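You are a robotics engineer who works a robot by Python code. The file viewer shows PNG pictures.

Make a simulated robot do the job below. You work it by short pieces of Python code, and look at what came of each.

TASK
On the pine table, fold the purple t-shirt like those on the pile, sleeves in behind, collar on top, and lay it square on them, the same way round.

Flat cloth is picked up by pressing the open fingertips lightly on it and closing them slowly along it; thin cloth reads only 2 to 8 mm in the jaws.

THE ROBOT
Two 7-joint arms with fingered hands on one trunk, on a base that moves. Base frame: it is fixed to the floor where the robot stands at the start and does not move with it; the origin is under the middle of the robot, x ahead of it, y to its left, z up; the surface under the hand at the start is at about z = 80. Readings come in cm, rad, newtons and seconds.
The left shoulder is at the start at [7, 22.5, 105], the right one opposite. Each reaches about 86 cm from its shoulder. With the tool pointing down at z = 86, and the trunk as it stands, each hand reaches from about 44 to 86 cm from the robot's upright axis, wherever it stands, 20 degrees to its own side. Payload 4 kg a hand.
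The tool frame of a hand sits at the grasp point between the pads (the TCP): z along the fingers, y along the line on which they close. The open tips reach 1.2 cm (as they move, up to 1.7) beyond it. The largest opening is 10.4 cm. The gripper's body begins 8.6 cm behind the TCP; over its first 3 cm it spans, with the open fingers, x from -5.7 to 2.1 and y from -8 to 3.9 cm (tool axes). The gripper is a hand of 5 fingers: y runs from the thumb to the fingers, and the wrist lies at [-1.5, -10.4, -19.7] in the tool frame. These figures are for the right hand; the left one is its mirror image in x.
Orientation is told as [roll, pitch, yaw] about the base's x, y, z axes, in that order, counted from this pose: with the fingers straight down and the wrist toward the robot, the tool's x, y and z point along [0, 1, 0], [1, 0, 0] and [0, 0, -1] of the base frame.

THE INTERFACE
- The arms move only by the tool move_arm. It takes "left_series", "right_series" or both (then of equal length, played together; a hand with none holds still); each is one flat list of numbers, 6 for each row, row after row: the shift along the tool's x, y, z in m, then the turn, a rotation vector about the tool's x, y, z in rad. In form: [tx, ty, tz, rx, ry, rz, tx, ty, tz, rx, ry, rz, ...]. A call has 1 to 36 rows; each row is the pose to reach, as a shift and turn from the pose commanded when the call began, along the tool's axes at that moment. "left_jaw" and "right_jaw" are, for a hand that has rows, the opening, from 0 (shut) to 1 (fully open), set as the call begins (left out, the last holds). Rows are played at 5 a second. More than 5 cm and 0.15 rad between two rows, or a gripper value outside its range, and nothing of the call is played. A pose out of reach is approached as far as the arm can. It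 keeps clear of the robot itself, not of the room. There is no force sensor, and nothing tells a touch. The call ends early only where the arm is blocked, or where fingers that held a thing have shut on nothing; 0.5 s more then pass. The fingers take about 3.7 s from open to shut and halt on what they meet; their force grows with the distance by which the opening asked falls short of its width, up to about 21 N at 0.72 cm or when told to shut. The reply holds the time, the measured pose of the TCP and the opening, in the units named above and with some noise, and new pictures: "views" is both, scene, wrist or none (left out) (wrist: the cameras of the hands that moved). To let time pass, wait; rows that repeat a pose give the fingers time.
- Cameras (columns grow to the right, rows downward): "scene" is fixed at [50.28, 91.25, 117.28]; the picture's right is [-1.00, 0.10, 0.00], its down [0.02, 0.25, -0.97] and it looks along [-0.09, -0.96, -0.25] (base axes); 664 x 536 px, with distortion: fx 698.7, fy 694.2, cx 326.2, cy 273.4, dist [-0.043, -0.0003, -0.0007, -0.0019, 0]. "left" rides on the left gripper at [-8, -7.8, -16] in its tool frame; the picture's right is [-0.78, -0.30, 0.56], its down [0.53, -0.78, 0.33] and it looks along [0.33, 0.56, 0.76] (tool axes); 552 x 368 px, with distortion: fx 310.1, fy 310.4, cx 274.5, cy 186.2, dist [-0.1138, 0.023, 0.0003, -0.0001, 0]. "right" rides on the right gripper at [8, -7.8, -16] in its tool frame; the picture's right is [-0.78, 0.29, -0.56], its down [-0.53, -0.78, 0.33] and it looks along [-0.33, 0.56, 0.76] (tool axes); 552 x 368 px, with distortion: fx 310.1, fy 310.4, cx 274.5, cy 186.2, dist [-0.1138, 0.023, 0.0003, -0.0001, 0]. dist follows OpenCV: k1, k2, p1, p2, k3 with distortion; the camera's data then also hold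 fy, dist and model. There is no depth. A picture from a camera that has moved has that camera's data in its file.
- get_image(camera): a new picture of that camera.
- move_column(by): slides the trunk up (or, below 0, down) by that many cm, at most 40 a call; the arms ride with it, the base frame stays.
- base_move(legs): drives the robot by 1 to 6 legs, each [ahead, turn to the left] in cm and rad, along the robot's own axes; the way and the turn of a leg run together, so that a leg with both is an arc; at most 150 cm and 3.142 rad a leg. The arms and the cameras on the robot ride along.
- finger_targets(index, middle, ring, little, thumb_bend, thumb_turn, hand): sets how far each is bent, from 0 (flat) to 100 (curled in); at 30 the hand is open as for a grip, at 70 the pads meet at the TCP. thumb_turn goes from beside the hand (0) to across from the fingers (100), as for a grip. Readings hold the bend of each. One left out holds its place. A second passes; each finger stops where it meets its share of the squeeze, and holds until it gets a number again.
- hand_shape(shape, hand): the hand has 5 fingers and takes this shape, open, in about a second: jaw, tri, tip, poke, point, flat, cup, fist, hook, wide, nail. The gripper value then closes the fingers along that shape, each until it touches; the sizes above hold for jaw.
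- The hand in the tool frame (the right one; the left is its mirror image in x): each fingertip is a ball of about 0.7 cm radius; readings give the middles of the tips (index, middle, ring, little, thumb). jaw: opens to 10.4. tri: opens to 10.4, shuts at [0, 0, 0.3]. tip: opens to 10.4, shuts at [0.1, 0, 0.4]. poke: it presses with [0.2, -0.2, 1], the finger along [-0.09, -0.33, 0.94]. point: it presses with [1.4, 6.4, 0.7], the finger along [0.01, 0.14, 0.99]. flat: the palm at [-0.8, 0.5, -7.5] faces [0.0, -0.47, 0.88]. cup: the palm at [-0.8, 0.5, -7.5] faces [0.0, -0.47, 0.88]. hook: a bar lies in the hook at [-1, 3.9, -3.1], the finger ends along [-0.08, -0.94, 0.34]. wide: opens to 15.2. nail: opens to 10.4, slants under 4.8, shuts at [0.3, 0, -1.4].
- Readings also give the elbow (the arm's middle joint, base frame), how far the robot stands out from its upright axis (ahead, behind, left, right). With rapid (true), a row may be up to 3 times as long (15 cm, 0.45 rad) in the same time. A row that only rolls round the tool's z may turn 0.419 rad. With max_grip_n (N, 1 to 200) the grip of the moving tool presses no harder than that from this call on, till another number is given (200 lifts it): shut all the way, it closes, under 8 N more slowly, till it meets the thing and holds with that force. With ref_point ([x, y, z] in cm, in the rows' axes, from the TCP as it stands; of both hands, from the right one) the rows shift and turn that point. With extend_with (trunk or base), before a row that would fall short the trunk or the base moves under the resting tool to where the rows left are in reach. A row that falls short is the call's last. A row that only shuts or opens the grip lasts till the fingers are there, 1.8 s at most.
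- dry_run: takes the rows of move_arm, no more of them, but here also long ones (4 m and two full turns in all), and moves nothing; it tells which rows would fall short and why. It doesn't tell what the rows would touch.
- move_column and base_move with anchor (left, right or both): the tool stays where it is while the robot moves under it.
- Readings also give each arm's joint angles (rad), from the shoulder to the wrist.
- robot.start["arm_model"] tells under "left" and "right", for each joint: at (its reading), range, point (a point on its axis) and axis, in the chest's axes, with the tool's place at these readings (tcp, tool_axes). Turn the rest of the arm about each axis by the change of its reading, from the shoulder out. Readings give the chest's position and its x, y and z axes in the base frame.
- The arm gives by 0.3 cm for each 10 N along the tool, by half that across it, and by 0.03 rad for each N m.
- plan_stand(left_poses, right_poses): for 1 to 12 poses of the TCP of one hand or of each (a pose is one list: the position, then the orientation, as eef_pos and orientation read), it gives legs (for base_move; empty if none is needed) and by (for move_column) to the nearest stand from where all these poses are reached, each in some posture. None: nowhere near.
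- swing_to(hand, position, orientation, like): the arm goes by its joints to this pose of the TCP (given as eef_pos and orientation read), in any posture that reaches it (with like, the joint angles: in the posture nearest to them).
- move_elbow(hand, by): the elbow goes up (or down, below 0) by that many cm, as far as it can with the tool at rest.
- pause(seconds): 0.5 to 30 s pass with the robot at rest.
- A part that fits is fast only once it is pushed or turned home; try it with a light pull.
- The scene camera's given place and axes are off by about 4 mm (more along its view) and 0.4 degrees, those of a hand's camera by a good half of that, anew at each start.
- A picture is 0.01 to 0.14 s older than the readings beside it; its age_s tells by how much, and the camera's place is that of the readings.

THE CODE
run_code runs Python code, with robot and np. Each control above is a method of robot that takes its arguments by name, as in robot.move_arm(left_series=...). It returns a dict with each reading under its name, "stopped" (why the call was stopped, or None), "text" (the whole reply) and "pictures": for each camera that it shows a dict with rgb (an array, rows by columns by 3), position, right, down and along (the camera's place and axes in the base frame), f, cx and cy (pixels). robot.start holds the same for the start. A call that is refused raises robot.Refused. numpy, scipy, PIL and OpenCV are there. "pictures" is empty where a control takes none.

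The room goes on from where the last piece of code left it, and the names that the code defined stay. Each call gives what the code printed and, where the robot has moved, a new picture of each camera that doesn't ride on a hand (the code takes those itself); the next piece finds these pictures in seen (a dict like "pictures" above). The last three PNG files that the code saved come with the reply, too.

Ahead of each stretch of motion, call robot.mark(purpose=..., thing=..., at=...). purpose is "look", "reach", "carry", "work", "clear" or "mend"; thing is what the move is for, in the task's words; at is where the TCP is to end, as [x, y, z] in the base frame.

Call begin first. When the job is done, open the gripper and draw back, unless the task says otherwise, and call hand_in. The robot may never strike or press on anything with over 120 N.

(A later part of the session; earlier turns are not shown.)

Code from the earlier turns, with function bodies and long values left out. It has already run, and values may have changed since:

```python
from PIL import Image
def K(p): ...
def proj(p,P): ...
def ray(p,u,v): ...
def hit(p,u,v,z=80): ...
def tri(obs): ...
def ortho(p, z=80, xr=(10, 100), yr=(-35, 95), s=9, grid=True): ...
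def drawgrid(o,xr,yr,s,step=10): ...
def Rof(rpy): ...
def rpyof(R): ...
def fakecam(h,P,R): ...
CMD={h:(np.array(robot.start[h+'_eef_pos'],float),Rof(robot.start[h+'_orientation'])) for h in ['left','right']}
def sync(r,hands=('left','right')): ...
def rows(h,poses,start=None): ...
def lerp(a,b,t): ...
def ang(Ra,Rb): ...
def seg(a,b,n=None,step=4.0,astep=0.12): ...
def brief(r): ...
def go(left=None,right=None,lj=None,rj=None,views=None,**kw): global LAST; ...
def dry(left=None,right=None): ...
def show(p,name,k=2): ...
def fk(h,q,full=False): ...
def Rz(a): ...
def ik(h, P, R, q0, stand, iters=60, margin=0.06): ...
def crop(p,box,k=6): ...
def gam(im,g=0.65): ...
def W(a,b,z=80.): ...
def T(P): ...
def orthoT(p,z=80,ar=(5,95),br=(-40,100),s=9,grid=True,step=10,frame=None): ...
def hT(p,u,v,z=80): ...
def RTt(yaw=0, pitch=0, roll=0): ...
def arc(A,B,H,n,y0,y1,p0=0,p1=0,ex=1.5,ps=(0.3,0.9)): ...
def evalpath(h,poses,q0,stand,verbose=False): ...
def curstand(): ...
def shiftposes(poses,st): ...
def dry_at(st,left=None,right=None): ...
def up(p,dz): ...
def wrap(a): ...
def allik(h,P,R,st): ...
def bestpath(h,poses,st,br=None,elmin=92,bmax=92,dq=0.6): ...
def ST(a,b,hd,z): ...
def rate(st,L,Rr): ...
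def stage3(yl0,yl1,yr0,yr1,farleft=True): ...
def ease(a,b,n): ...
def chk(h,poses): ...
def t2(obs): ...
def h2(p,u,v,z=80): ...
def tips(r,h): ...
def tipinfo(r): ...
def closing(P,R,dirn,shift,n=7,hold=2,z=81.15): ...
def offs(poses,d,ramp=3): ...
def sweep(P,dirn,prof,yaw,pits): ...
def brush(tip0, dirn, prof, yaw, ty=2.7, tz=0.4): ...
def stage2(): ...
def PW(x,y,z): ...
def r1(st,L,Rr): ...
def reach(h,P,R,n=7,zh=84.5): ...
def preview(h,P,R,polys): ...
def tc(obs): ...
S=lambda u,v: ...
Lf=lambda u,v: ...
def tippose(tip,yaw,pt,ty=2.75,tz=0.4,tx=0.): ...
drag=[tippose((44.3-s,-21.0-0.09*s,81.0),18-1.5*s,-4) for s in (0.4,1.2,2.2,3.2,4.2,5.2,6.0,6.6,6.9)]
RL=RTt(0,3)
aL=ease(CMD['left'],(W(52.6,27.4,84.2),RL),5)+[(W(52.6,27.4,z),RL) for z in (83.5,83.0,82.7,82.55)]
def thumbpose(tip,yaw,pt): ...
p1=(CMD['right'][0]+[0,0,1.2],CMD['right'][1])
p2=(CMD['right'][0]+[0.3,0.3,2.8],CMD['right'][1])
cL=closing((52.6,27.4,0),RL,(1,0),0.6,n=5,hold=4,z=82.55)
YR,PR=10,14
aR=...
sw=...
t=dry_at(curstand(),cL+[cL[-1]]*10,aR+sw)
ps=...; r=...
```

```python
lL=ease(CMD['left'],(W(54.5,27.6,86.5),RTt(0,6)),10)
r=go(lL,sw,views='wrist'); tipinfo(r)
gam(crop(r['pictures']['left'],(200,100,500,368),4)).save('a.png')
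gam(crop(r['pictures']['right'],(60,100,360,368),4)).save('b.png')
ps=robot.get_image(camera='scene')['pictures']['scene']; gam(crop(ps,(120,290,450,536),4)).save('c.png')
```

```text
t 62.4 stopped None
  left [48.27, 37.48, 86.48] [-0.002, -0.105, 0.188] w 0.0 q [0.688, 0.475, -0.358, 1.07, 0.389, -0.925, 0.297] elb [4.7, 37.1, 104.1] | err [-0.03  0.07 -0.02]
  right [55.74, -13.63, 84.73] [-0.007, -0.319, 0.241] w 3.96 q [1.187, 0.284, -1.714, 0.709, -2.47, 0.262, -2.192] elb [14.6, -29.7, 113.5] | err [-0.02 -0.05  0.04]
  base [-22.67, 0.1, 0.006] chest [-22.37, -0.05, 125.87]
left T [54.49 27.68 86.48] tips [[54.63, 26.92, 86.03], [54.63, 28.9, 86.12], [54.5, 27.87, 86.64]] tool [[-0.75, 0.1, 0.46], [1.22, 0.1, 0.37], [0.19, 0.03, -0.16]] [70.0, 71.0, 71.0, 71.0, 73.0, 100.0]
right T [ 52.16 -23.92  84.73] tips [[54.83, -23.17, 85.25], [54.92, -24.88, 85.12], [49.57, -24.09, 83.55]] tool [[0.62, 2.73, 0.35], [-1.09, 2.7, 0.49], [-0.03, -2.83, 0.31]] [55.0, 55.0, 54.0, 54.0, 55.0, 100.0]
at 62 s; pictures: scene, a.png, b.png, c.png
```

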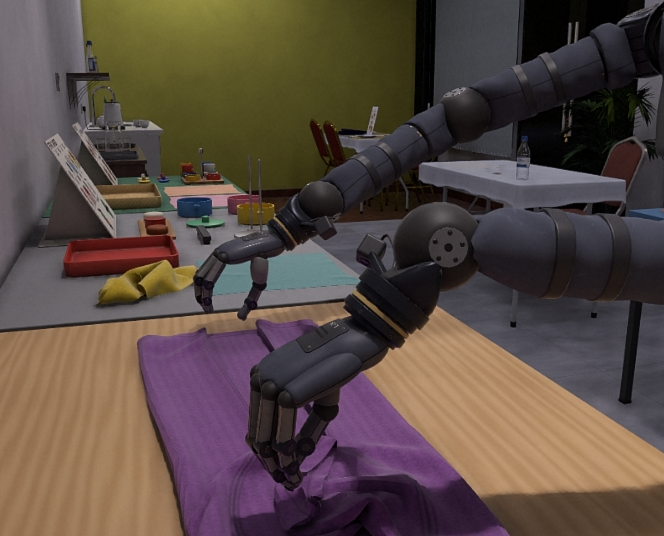

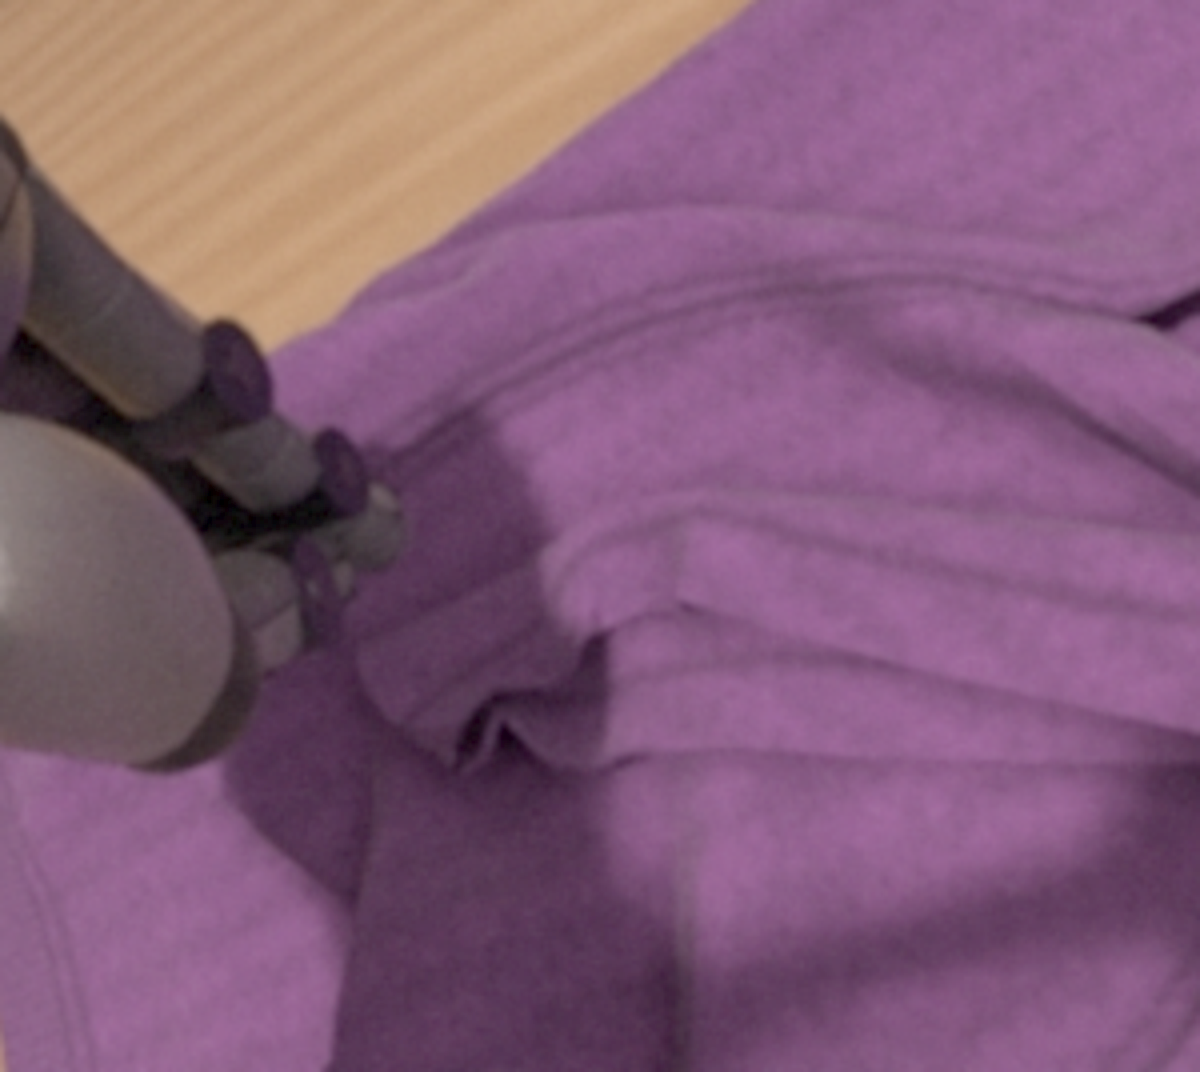

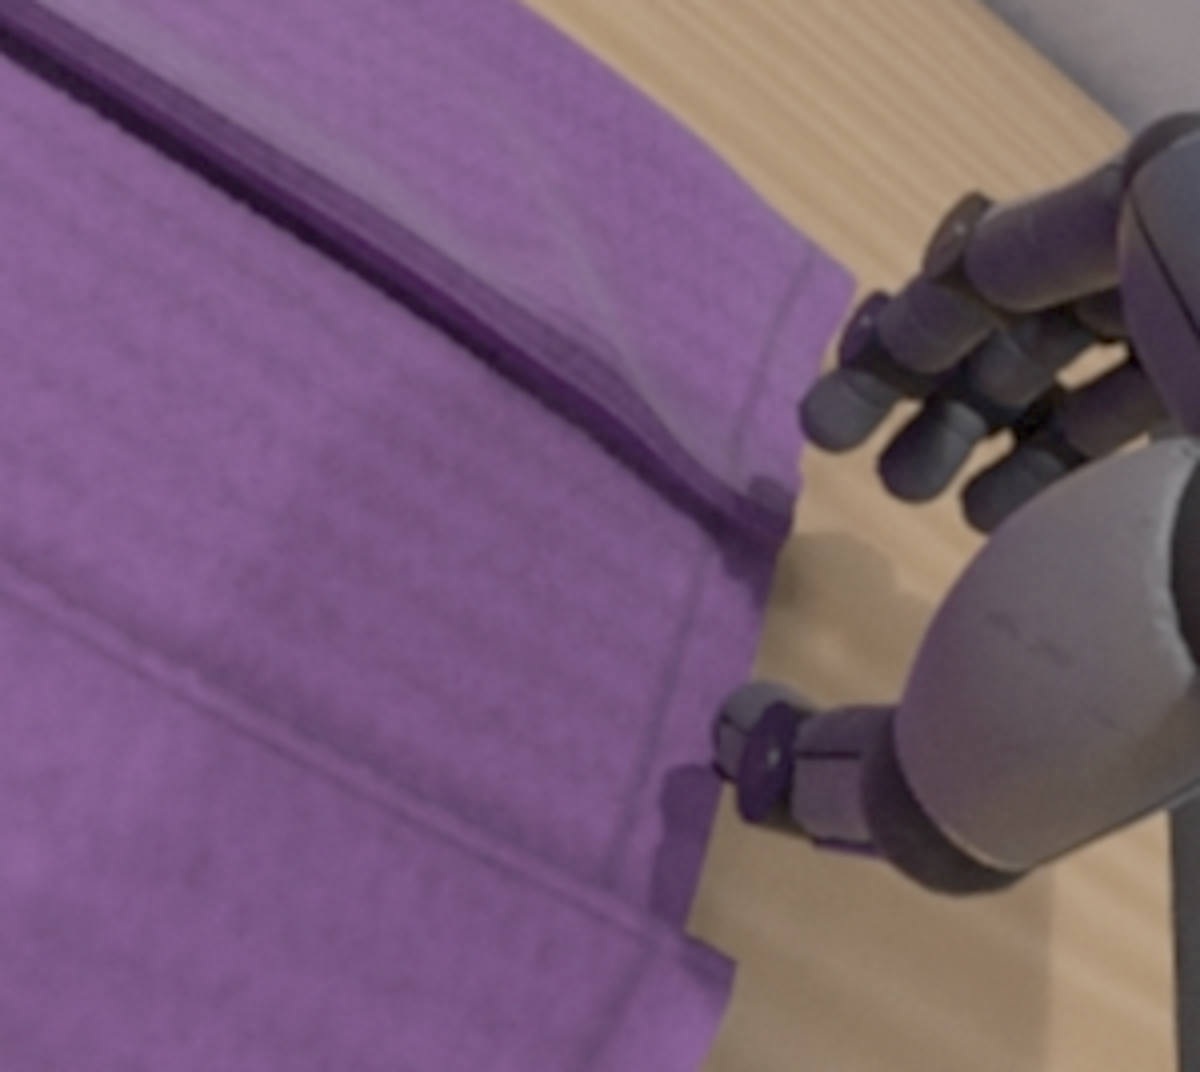

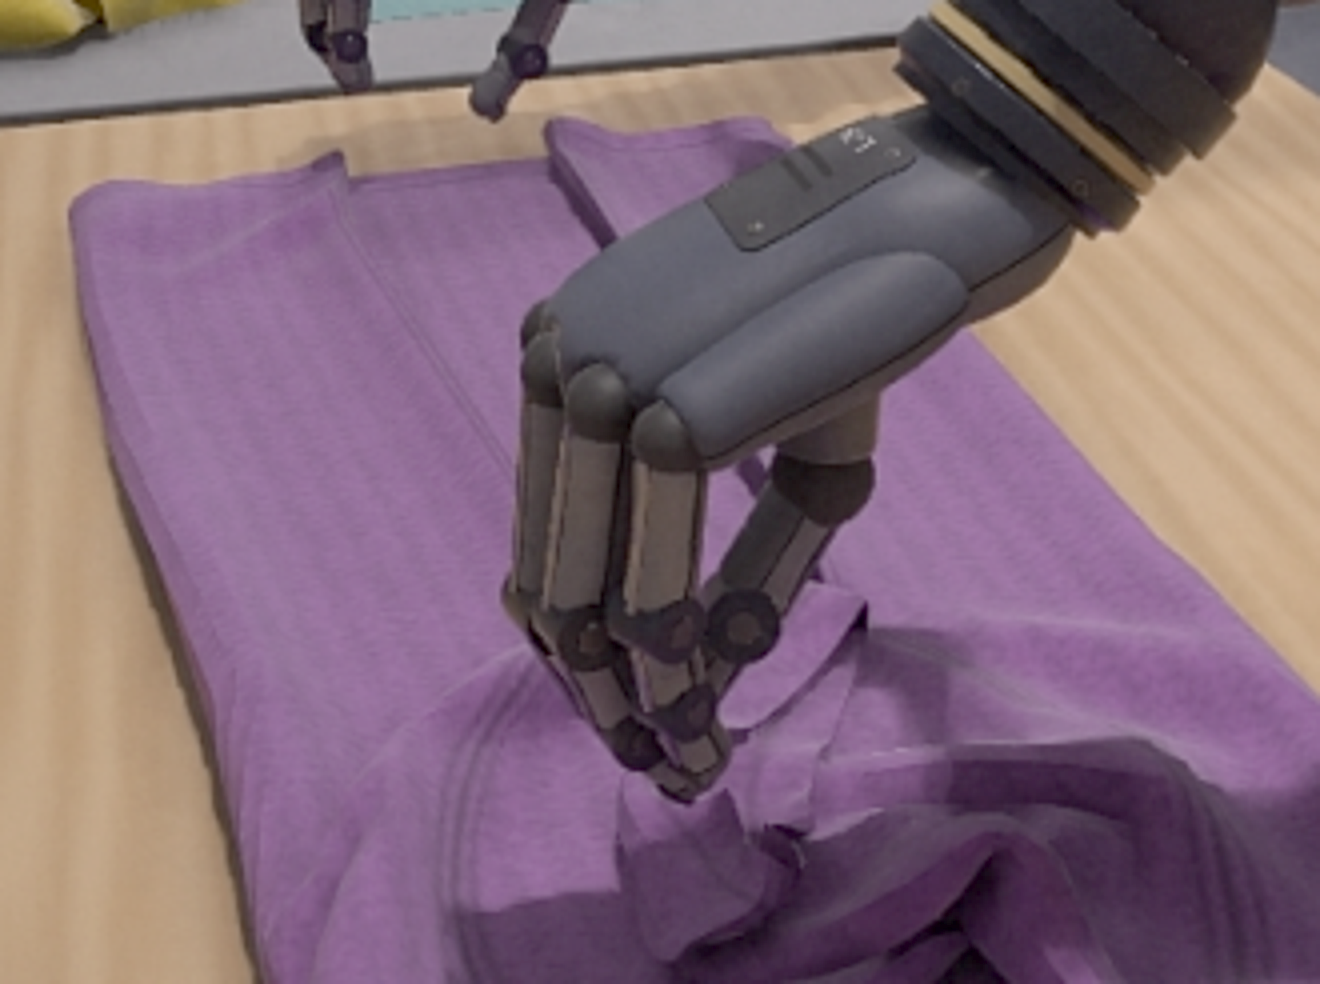

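```python
RL=RTt(0,3)
aL=ease(CMD['left'],(W(51.8,27.4,84.6),RL),6)+[(W(51.8,27.4,z),RL) for z in (83.5,82.8,82.4,82.17)]
aR=ease(CMD['right'],(W(47,-27,92),RTt(0,0)),10)
r=go(aL,aR,lj=0.35,views='wrist'); tipinfo(r); pR10=r['pictures']['right']
gam(crop(r['pictures']['left'],(200,100,500,368),4)).save('a.png')
cL=closing((51.8,27.4,0),RL,(1,0),1.7,n=6,hold=3,z=82.17)
r=go(cL,None,lj=0,views='wrist',max_grip_n=10); tipinfo(r)
gam(crop(r['pictures']['left'],(200,100,500,368),4)).save('b.png')
ps=robot.get_image(camera='scene')['pictures']['scene']; gam(crop(ps,(220,400,440,536),6)).save('c.png')
```

```text
t 64.8 stopped None
  left [45.67, 36.78, 82.19] [-0.002, -0.052, 0.188] w 3.58 q [0.613, 0.468, -0.361, 1.077, 0.382, -0.911, 0.314] elb [3.1, 36.9, 102.6] | err [-0.01  0.08  0.02]
  right [51.22, -17.61, 92.05] [-0.002, 0.0, 0.19] w 3.96 q [1.454, 0.443, -1.85, 0.99, -1.838, 0.656, -2.559] elb [15.2, -34.7, 121.7] | err [-0.04  0.02  0.05]
  base [-22.67, 0.1, 0.006] chest [-22.36, -0.03, 125.88]
left T [51.8  27.48 82.19] tips [[54.37, 26.89, 81.9], [54.37, 28.58, 81.93], [49.26, 27.43, 81.79]] tool [[-0.58, 2.55, 0.42], [1.11, 2.55, 0.39], [-0.06, -2.56, 0.27]] [57.0, 55.0, 56.0, 56.0, 56.0, 100.0]
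right T [ 46.97 -26.98  92.05] tips [[49.7, -26.36, 91.7], [49.67, -28.07, 91.56], [44.14, -27.01, 91.74]] tool [[0.62, 2.73, 0.35], [-1.09, 2.7, 0.49], [-0.03, -2.83, 0.31]] [55.0, 55.0, 54.0, 54.0, 55.0, 100.0]
t 67.0 stopped None
  left [47.33, 37.06, 82.23] [-0.002, -0.052, 0.188] w 0.0 q [0.677, 0.44, -0.37, 0.969, 0.393, -0.874, 0.276] elb [4.8, 36.0, 103.6] | err [-0.02  0.04  0.06]
  right [51.22, -17.61, 92.04] [-0.004, 0.0, 0.19] w 3.96 q [1.452, 0.442, -1.85, 0.988, -1.84, 0.656, -2.559] elb [15.2, -34.7, 121.7] | err [-0.04  0.02  0.04]
  base [-22.67, 0.1, 0.006] chest [-22.38, -0.03, 125.88]
left T [53.48 27.44 82.23] tips [[54.02, 26.74, 81.72], [53.99, 28.44, 81.73], [52.66, 27.39, 81.78]] tool [[-0.7, 0.51, 0.54], [1.0, 0.48, 0.52], [-0.05, -0.85, 0.41]] [69.0, 70.0, 72.0, 72.0, 70.0, 100.0]
right T [ 46.97 -26.98  92.04] tips [[49.7, -26.36, 91.69], [49.67, -28.07, 91.55], [44.14, -27.01, 91.73]] tool [[0.62, 2.73, 0.35], [-1.09, 2.7, 0.49], [-0.03, -2.83, 0.31]] [55.0, 55.0, 54.0, 54.0, 55.0, 100.0]
at 67 s; pictures: scene, a.png, b.png, c.png
```

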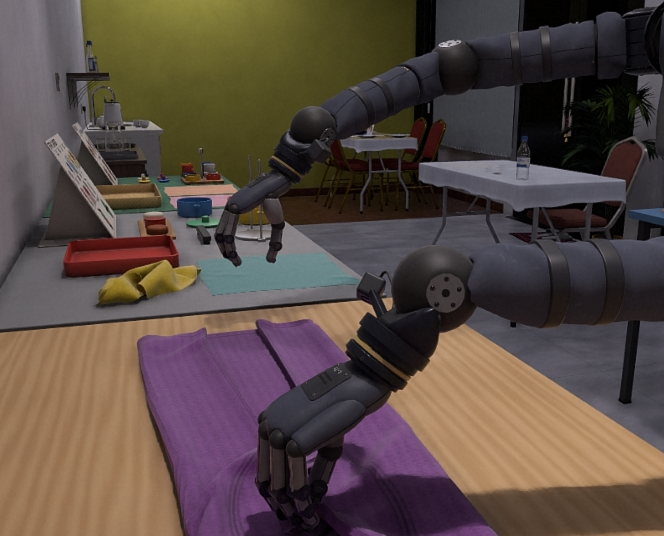

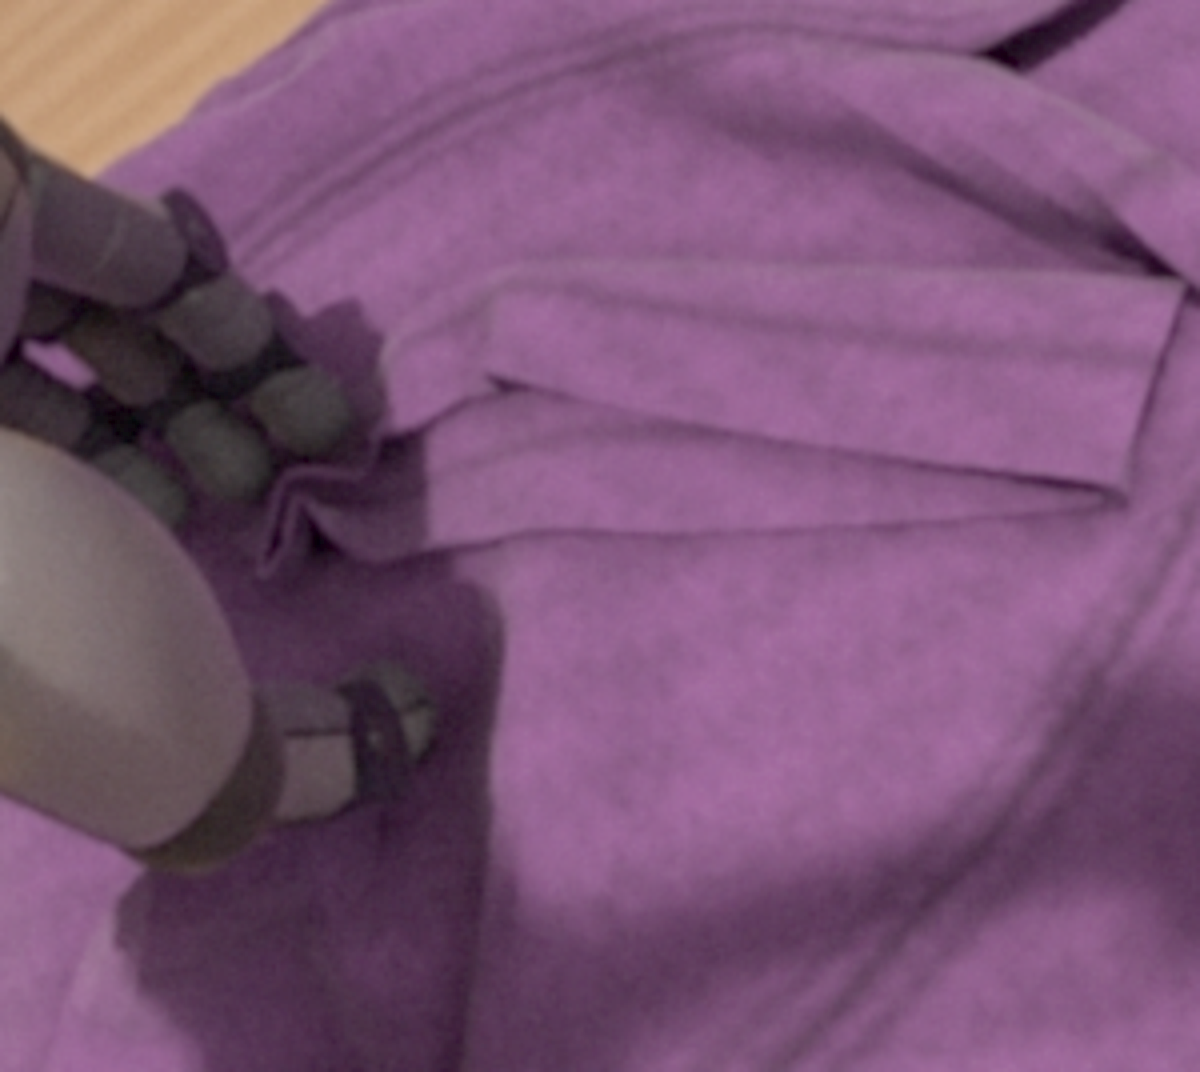

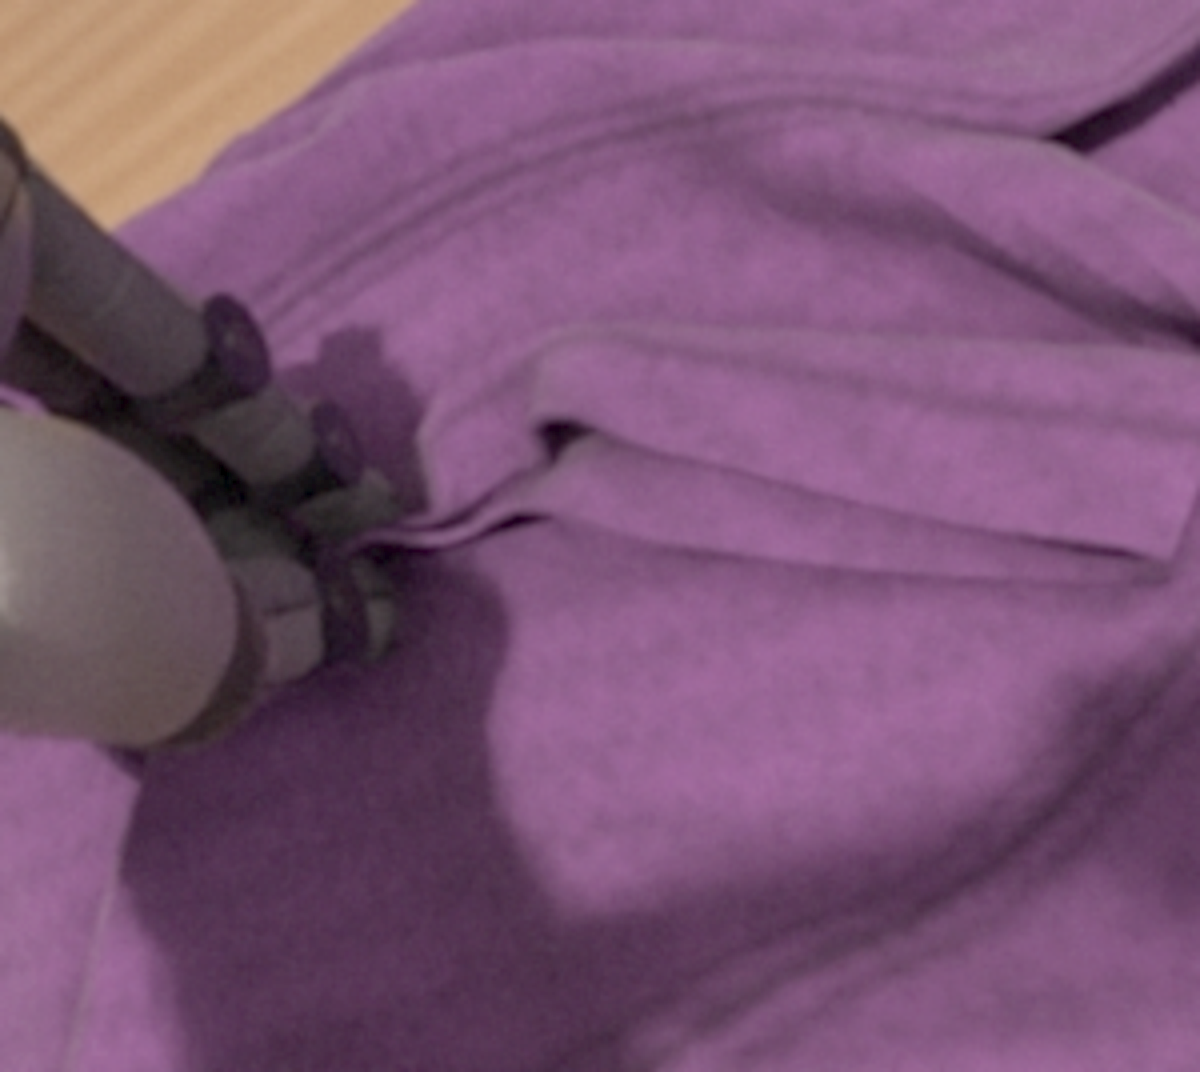

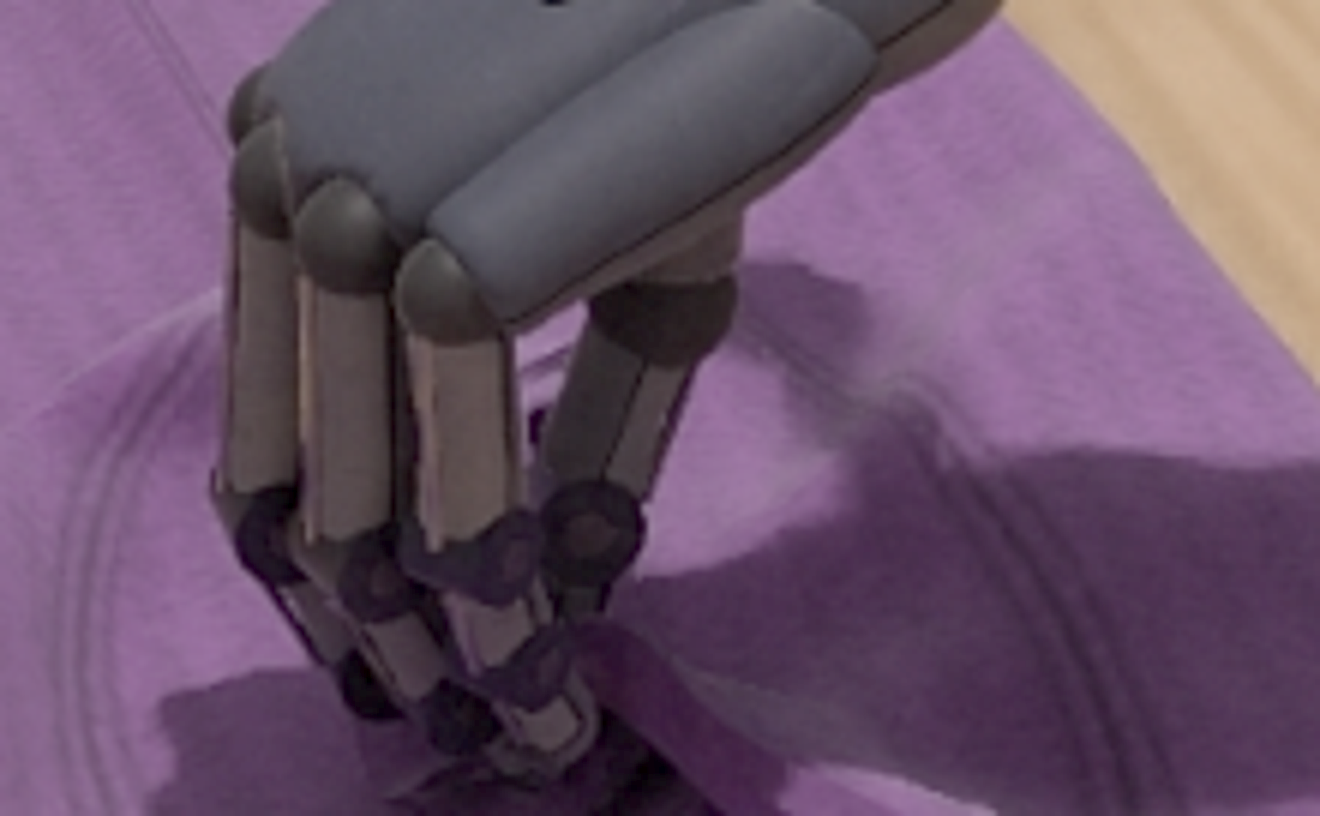

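```python
lL=[(W(*p),RTt(y,3)) for p,y in [((53.3,27.4,83.0),0),((52.7,27.4,84.4),0),((51.6,27.4,86.1),0),((50,27.4,88),0),((48,27.4,89.9),0),((46,27.4,91.3),0)]]
r=go(lL,None,views='wrist'); tipinfo(r)
gam(crop(r['pictures']['left'],(220,20,552,368),3)).save('a.png')
gam(Image.fromarray(orthoT(r['pictures']['left'],z=81,ar=(28,72),br=(0,52),s=20,step=5))).save('b.png')
ps=robot.get_image(camera='scene')['pictures']['scene']; gam(crop(ps,(170,340,530,536),4)).save('c.png')
```

```text
t 69.0 stopped None
  left [39.93, 35.65, 91.22] [-0.004, -0.052, 0.19] w 0.0 q [0.487, 0.614, -0.302, 1.567, 0.422, -1.23, 0.447] elb [-1.1, 41.1, 102.8] | err [-0.06  0.05 -0.08]
  right [51.26, -17.59, 92.0] [-0.004, 0.0, 0.19] w 3.96 q [1.45, 0.44, -1.85, 0.986, -1.84, 0.653, -2.559] elb [15.2, -34.7, 121.8] | err [0.   0.04 0.  ]
  base [-22.67, 0.1, 0.006] chest [-22.32, -0.02, 126.01]
left T [45.95 27.46 91.22] tips [[46.48, 26.8, 90.79], [46.46, 28.45, 90.72], [45.05, 27.56, 90.72]] tool [[-0.65, 0.51, 0.46], [1.0, 0.48, 0.52], [0.11, -0.93, 0.45]] [69.0, 70.0, 72.0, 72.0, 70.0, 100.0]
right T [ 47.01 -26.97  92.  ] tips [[49.74, -26.35, 91.65], [49.71, -28.06, 91.51], [44.18, -27.0, 91.69]] tool [[0.62, 2.73, 0.35], [-1.09, 2.7, 0.49], [-0.03, -2.83, 0.31]] [55.0, 55.0, 54.0, 54.0, 55.0, 100.0]
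at 70 s; pictures: scene, a.png, b.png, c.png
```

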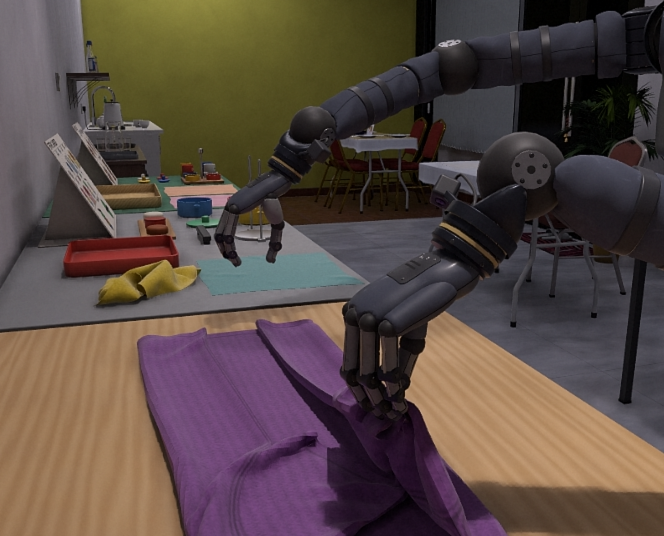

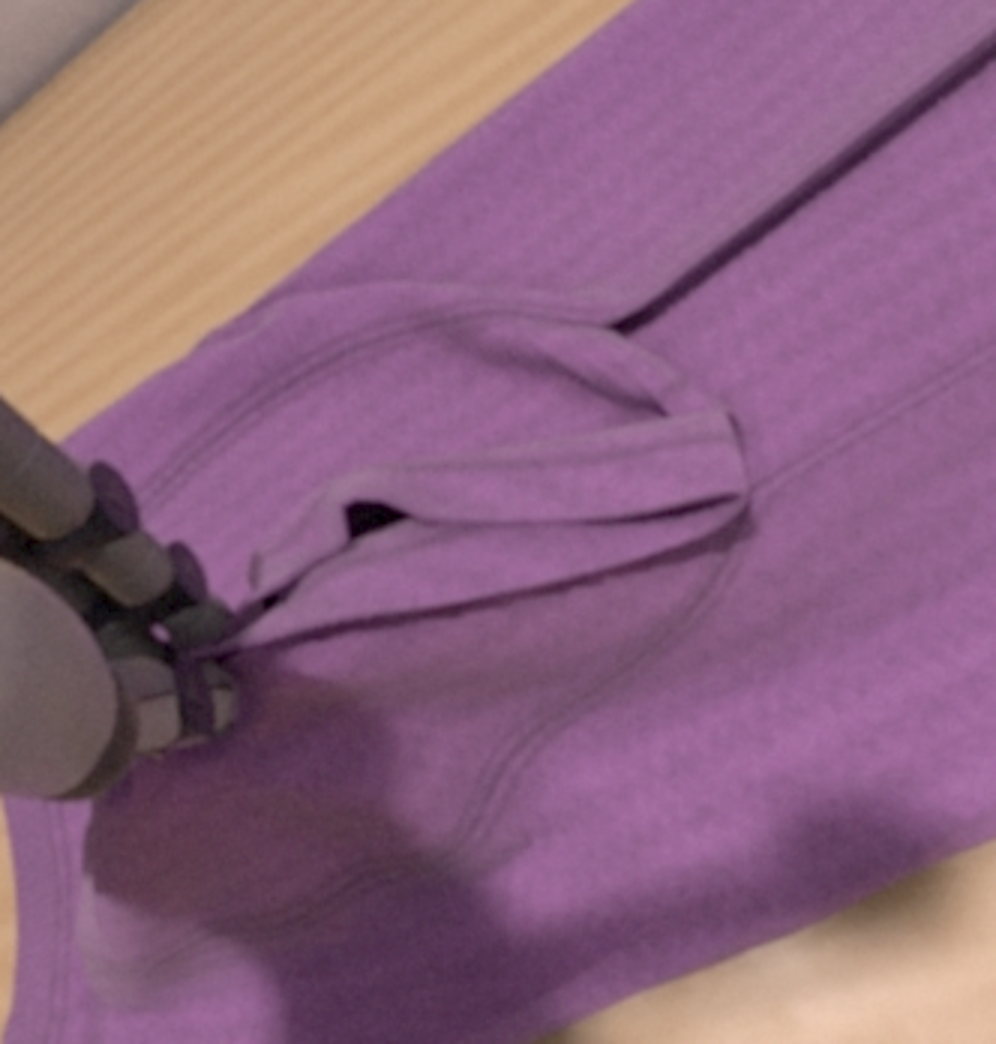

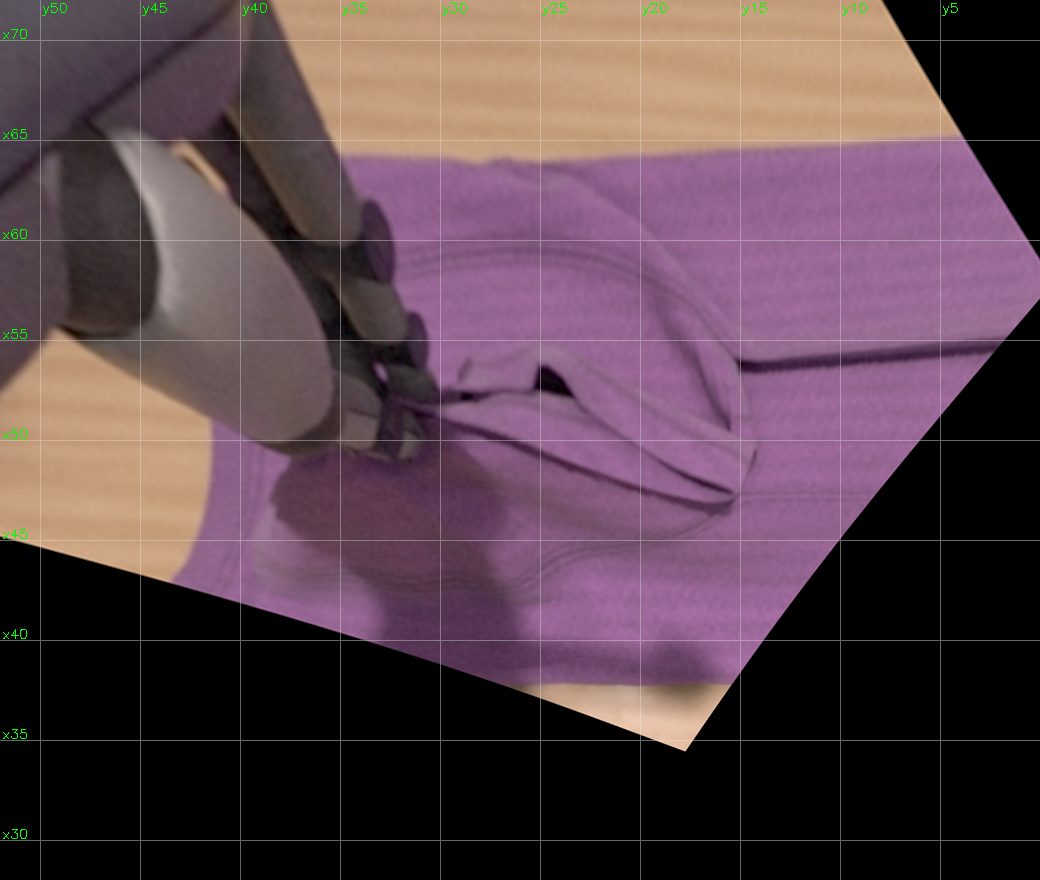

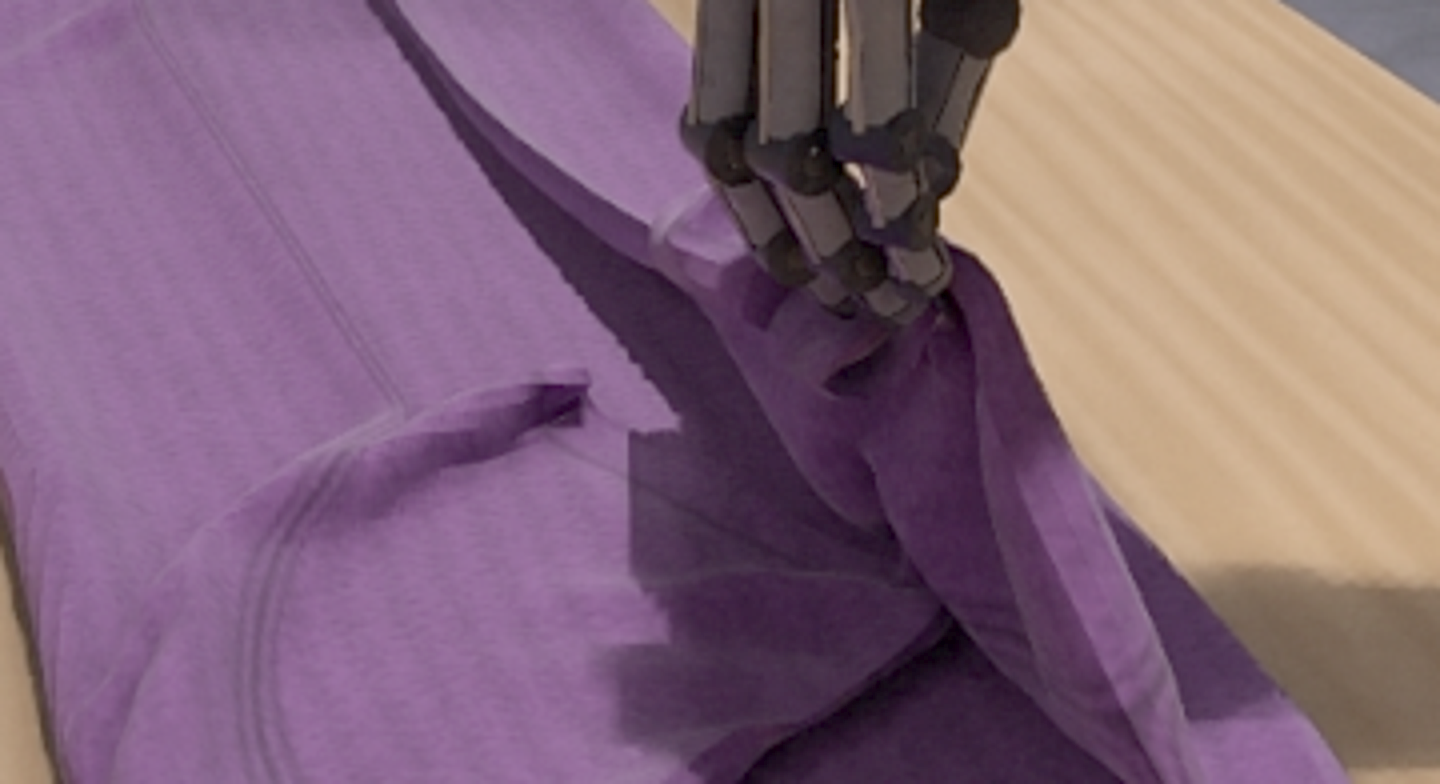

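```python
lL=[(W(*p),RTt(y,pt)) for p,y,pt in [((44.3,27.5,92.9),0,3),((42,27.6,94.6),0,3),((39.4,27.7,95.8),0,3),((37,27.7,96.2),0,3),((35,27.7,95.8),0,3),((33.8,27.7,95.0),0,3)]]
print(dry_at(curstand(),lL,None))
r=go(lL,None,views='wrist'); tipinfo(r)
gam(crop(r['pictures']['left'],(220,20,552,368),3)).save('a.png')
gam(Image.fromarray(orthoT(r['pictures']['left'],z=80.6,ar=(28,72),br=(0,52),s=20,step=5))).save('b.png')
ps=robot.get_image(camera='scene')['pictures']['scene']; gam(crop(ps,(230,300,590,536),4)).save('c.png')
```

```text
every row is in reach
t 71.2 stopped None
  left [27.89, 33.68, 95.06] [-0.003, -0.054, 0.19] w 0.0 q [0.159, 0.764, -0.138, 2.094, 0.456, -1.426, 0.616] elb [-9.8, 45.2, 102.6] | err [-0.06  0.09  0.06]
  right [51.23, -17.6, 92.03] [-0.004, 0.0, 0.19] w 3.96 q [1.45, 0.44, -1.85, 0.986, -1.84, 0.653, -2.559] elb [15.2, -34.7, 121.8] | err [-0.03  0.03  0.03]
  base [-22.67, 0.1, 0.006] chest [-22.36, -0.01, 126.01]
left T [33.76 27.8  95.06] tips [[34.29, 27.15, 94.63], [34.26, 28.8, 94.56], [32.85, 27.91, 94.56]] tool [[-0.65, 0.51, 0.46], [1.0, 0.48, 0.52], [0.11, -0.93, 0.45]] [69.0, 70.0, 72.0, 72.0, 70.0, 100.0]
right T [ 46.98 -26.97  92.03] tips [[49.71, -26.35, 91.68], [49.68, -28.06, 91.54], [44.15, -27.0, 91.72]] tool [[0.62, 2.73, 0.35], [-1.09, 2.7, 0.49], [-0.03, -2.83, 0.31]] [55.0, 55.0, 54.0, 54.0, 55.0, 100.0]
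at 72 s; pictures: scene, a.png, b.png, c.png
```

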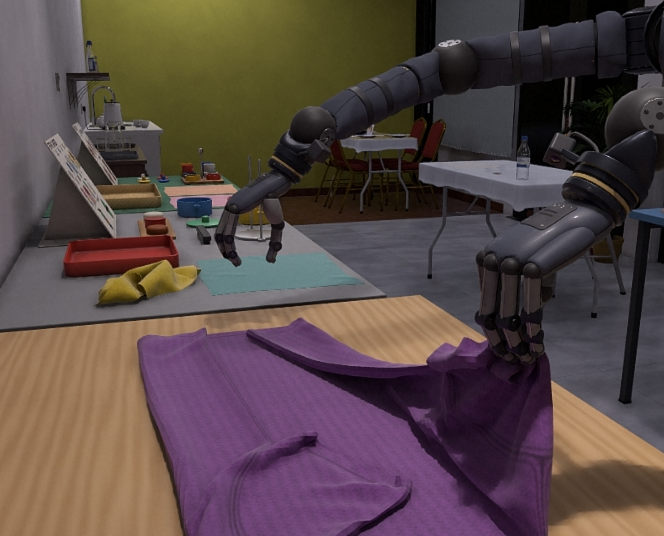

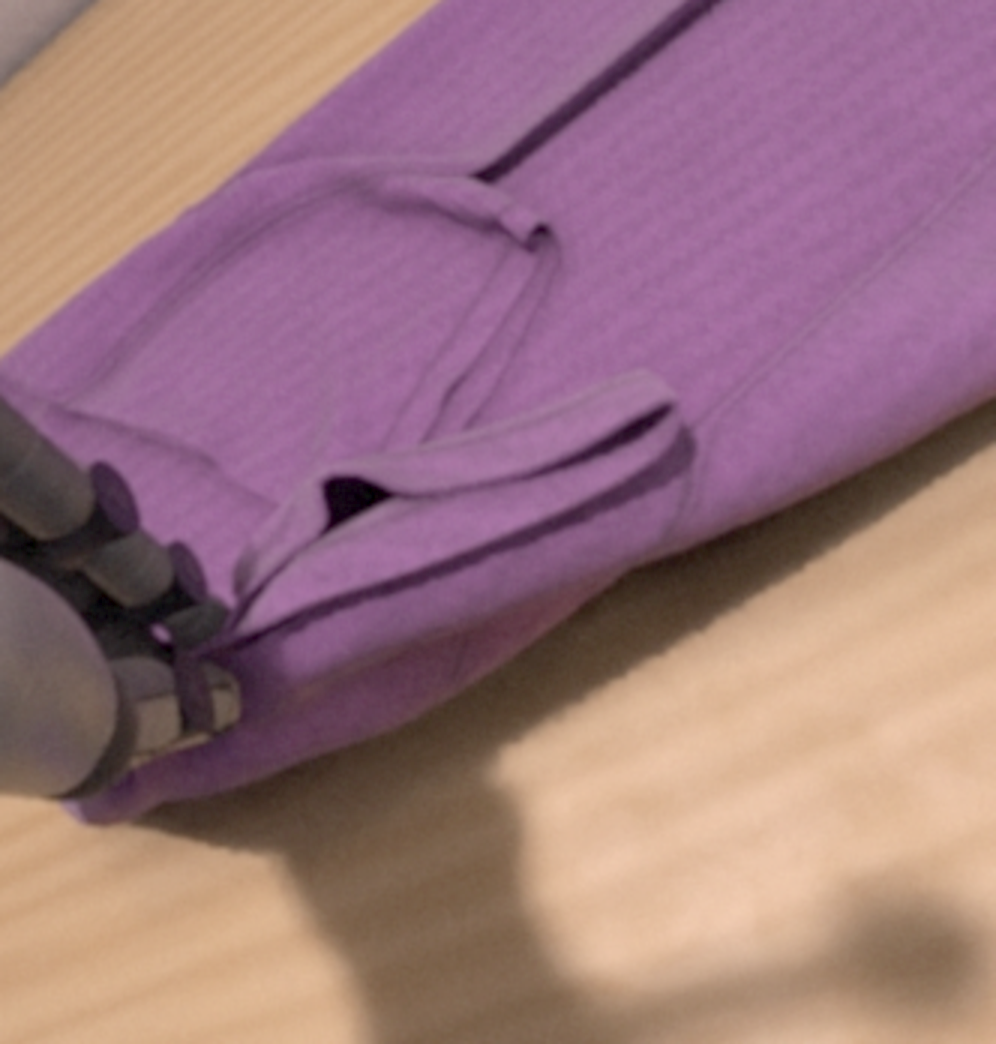

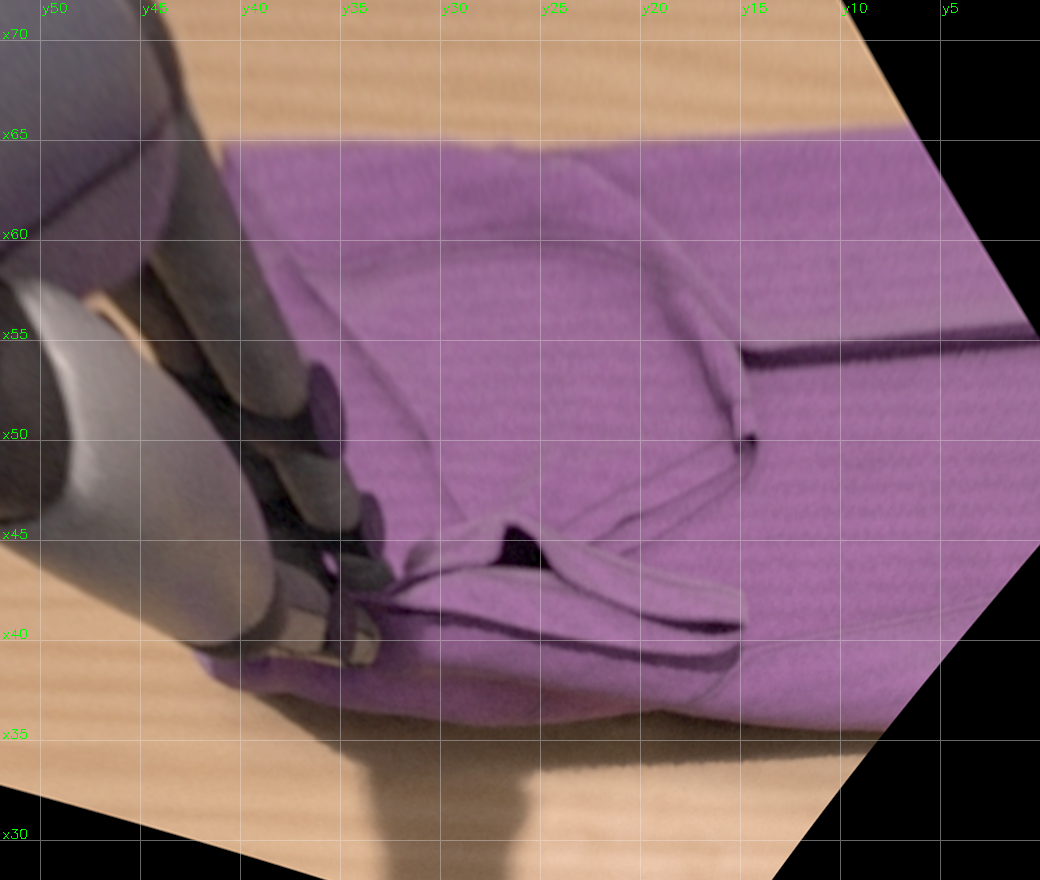

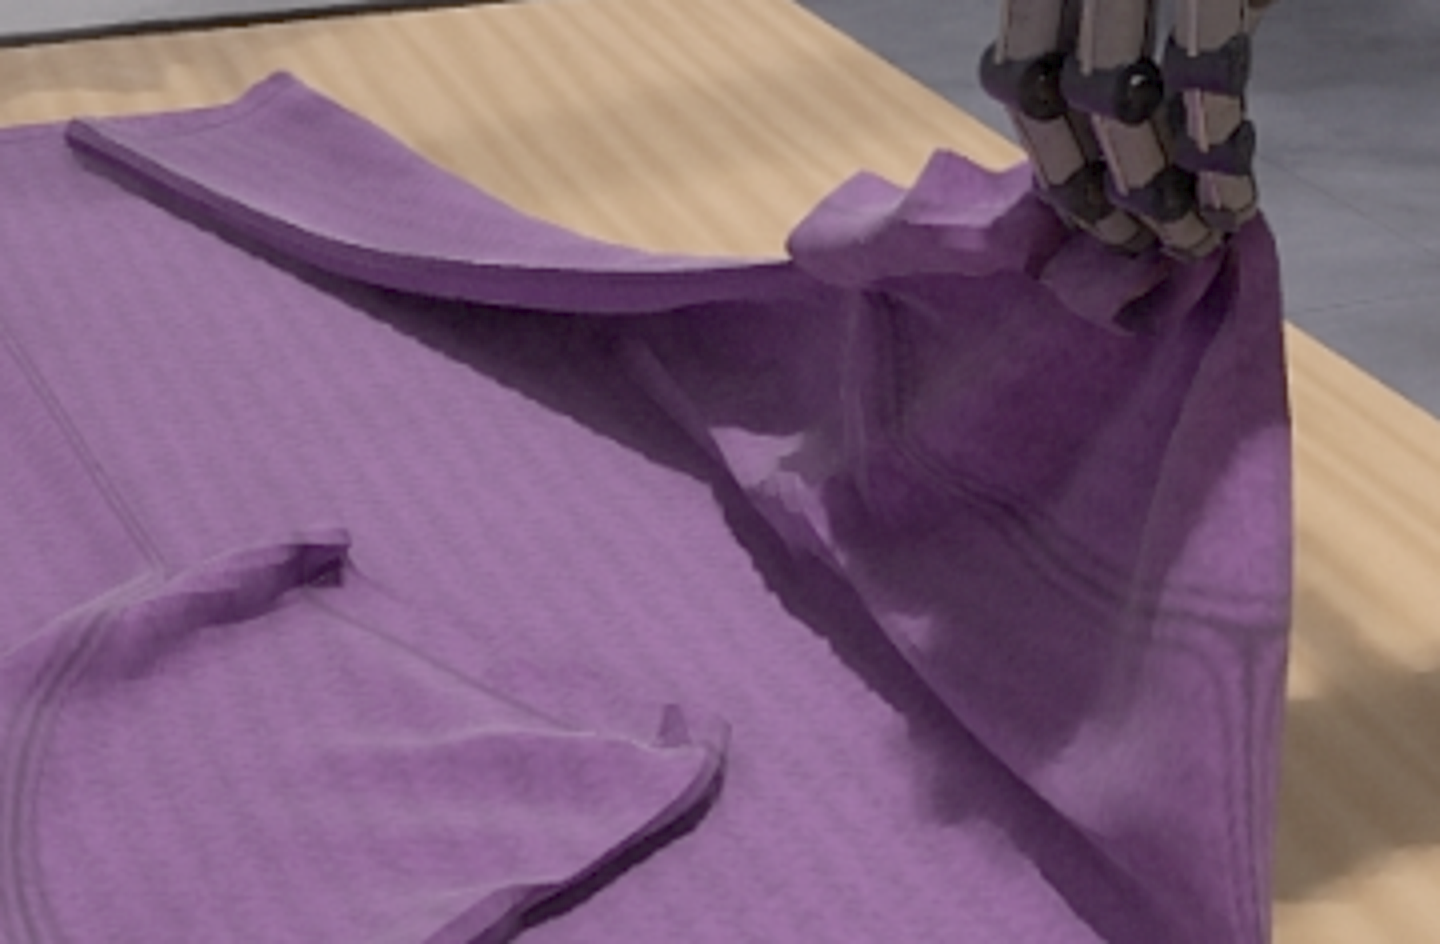

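```python
lL=[(W(*p),RTt(y,pt)) for p,y,pt in [((34.6,27.7,94.9),0,3),((36.4,27.7,94.8),0,3),((38.8,27.7,94.3),-1,2),((41.5,27.7,93.2),-3,1),((44.1,27.7,91.5),-5,0),((46.4,27.7,89.5),-7,-1),((48.3,27.7,87.4),-9,-2),((49.7,27.7,85.5),-11,-3),((50.6,27.7,84.1),-12,-3),((51.0,27.7,83.2),-12,-3)]]
print(dry_at(curstand(),lL,None))
r=go(lL,None,views='wrist'); tipinfo(r)
gam(crop(r['pictures']['left'],(220,20,552,368),3)).save('a.png')
ps=robot.get_image(camera='scene')['pictures']['scene']; gam(crop(ps,(170,300,530,536),4)).save('b.png')
Image.fromarray(orthoT(ps,z=80.6,ar=(25,75),br=(-35,40),s=14,step=5)).save('c.png')
```

```text
every row is in reach
t 74.4 stopped None
  left [44.83, 36.88, 83.2] [0.002, 0.052, -0.019] w 0.0 q [0.688, 0.504, -0.389, 1.009, 0.627, -0.993, -0.002] elb [4.4, 37.9, 104.6] | err [-0.01  0.04  0.  ]
  right [51.25, -17.61, 92.02] [-0.004, 0.0, 0.19] w 3.96 q [1.45, 0.442, -1.85, 0.986, -1.84, 0.653, -2.559] elb [15.2, -34.7, 121.8] | err [-0.01  0.02  0.02]
  base [-22.67, 0.1, 0.006] chest [-22.35, -0.02, 126.01]
left T [51.   27.74 83.2 ] tips [[51.33, 27.0, 82.71], [51.64, 28.79, 82.69], [50.09, 28.04, 82.8]] tool [[-0.65, 0.51, 0.46], [1.16, 0.44, 0.49], [0.11, -0.93, 0.45]] [69.0, 70.0, 72.0, 72.0, 70.0, 100.0]
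right T [ 47.   -26.98  92.02] tips [[49.73, -26.37, 91.67], [49.7, -28.08, 91.53], [44.17, -27.01, 91.71]] tool [[0.62, 2.73, 0.35], [-1.09, 2.7, 0.49], [-0.03, -2.83, 0.31]] [55.0, 55.0, 54.0, 54.0, 55.0, 100.0]
at 74 s; pictures: scene, a.png, b.png, c.png
```

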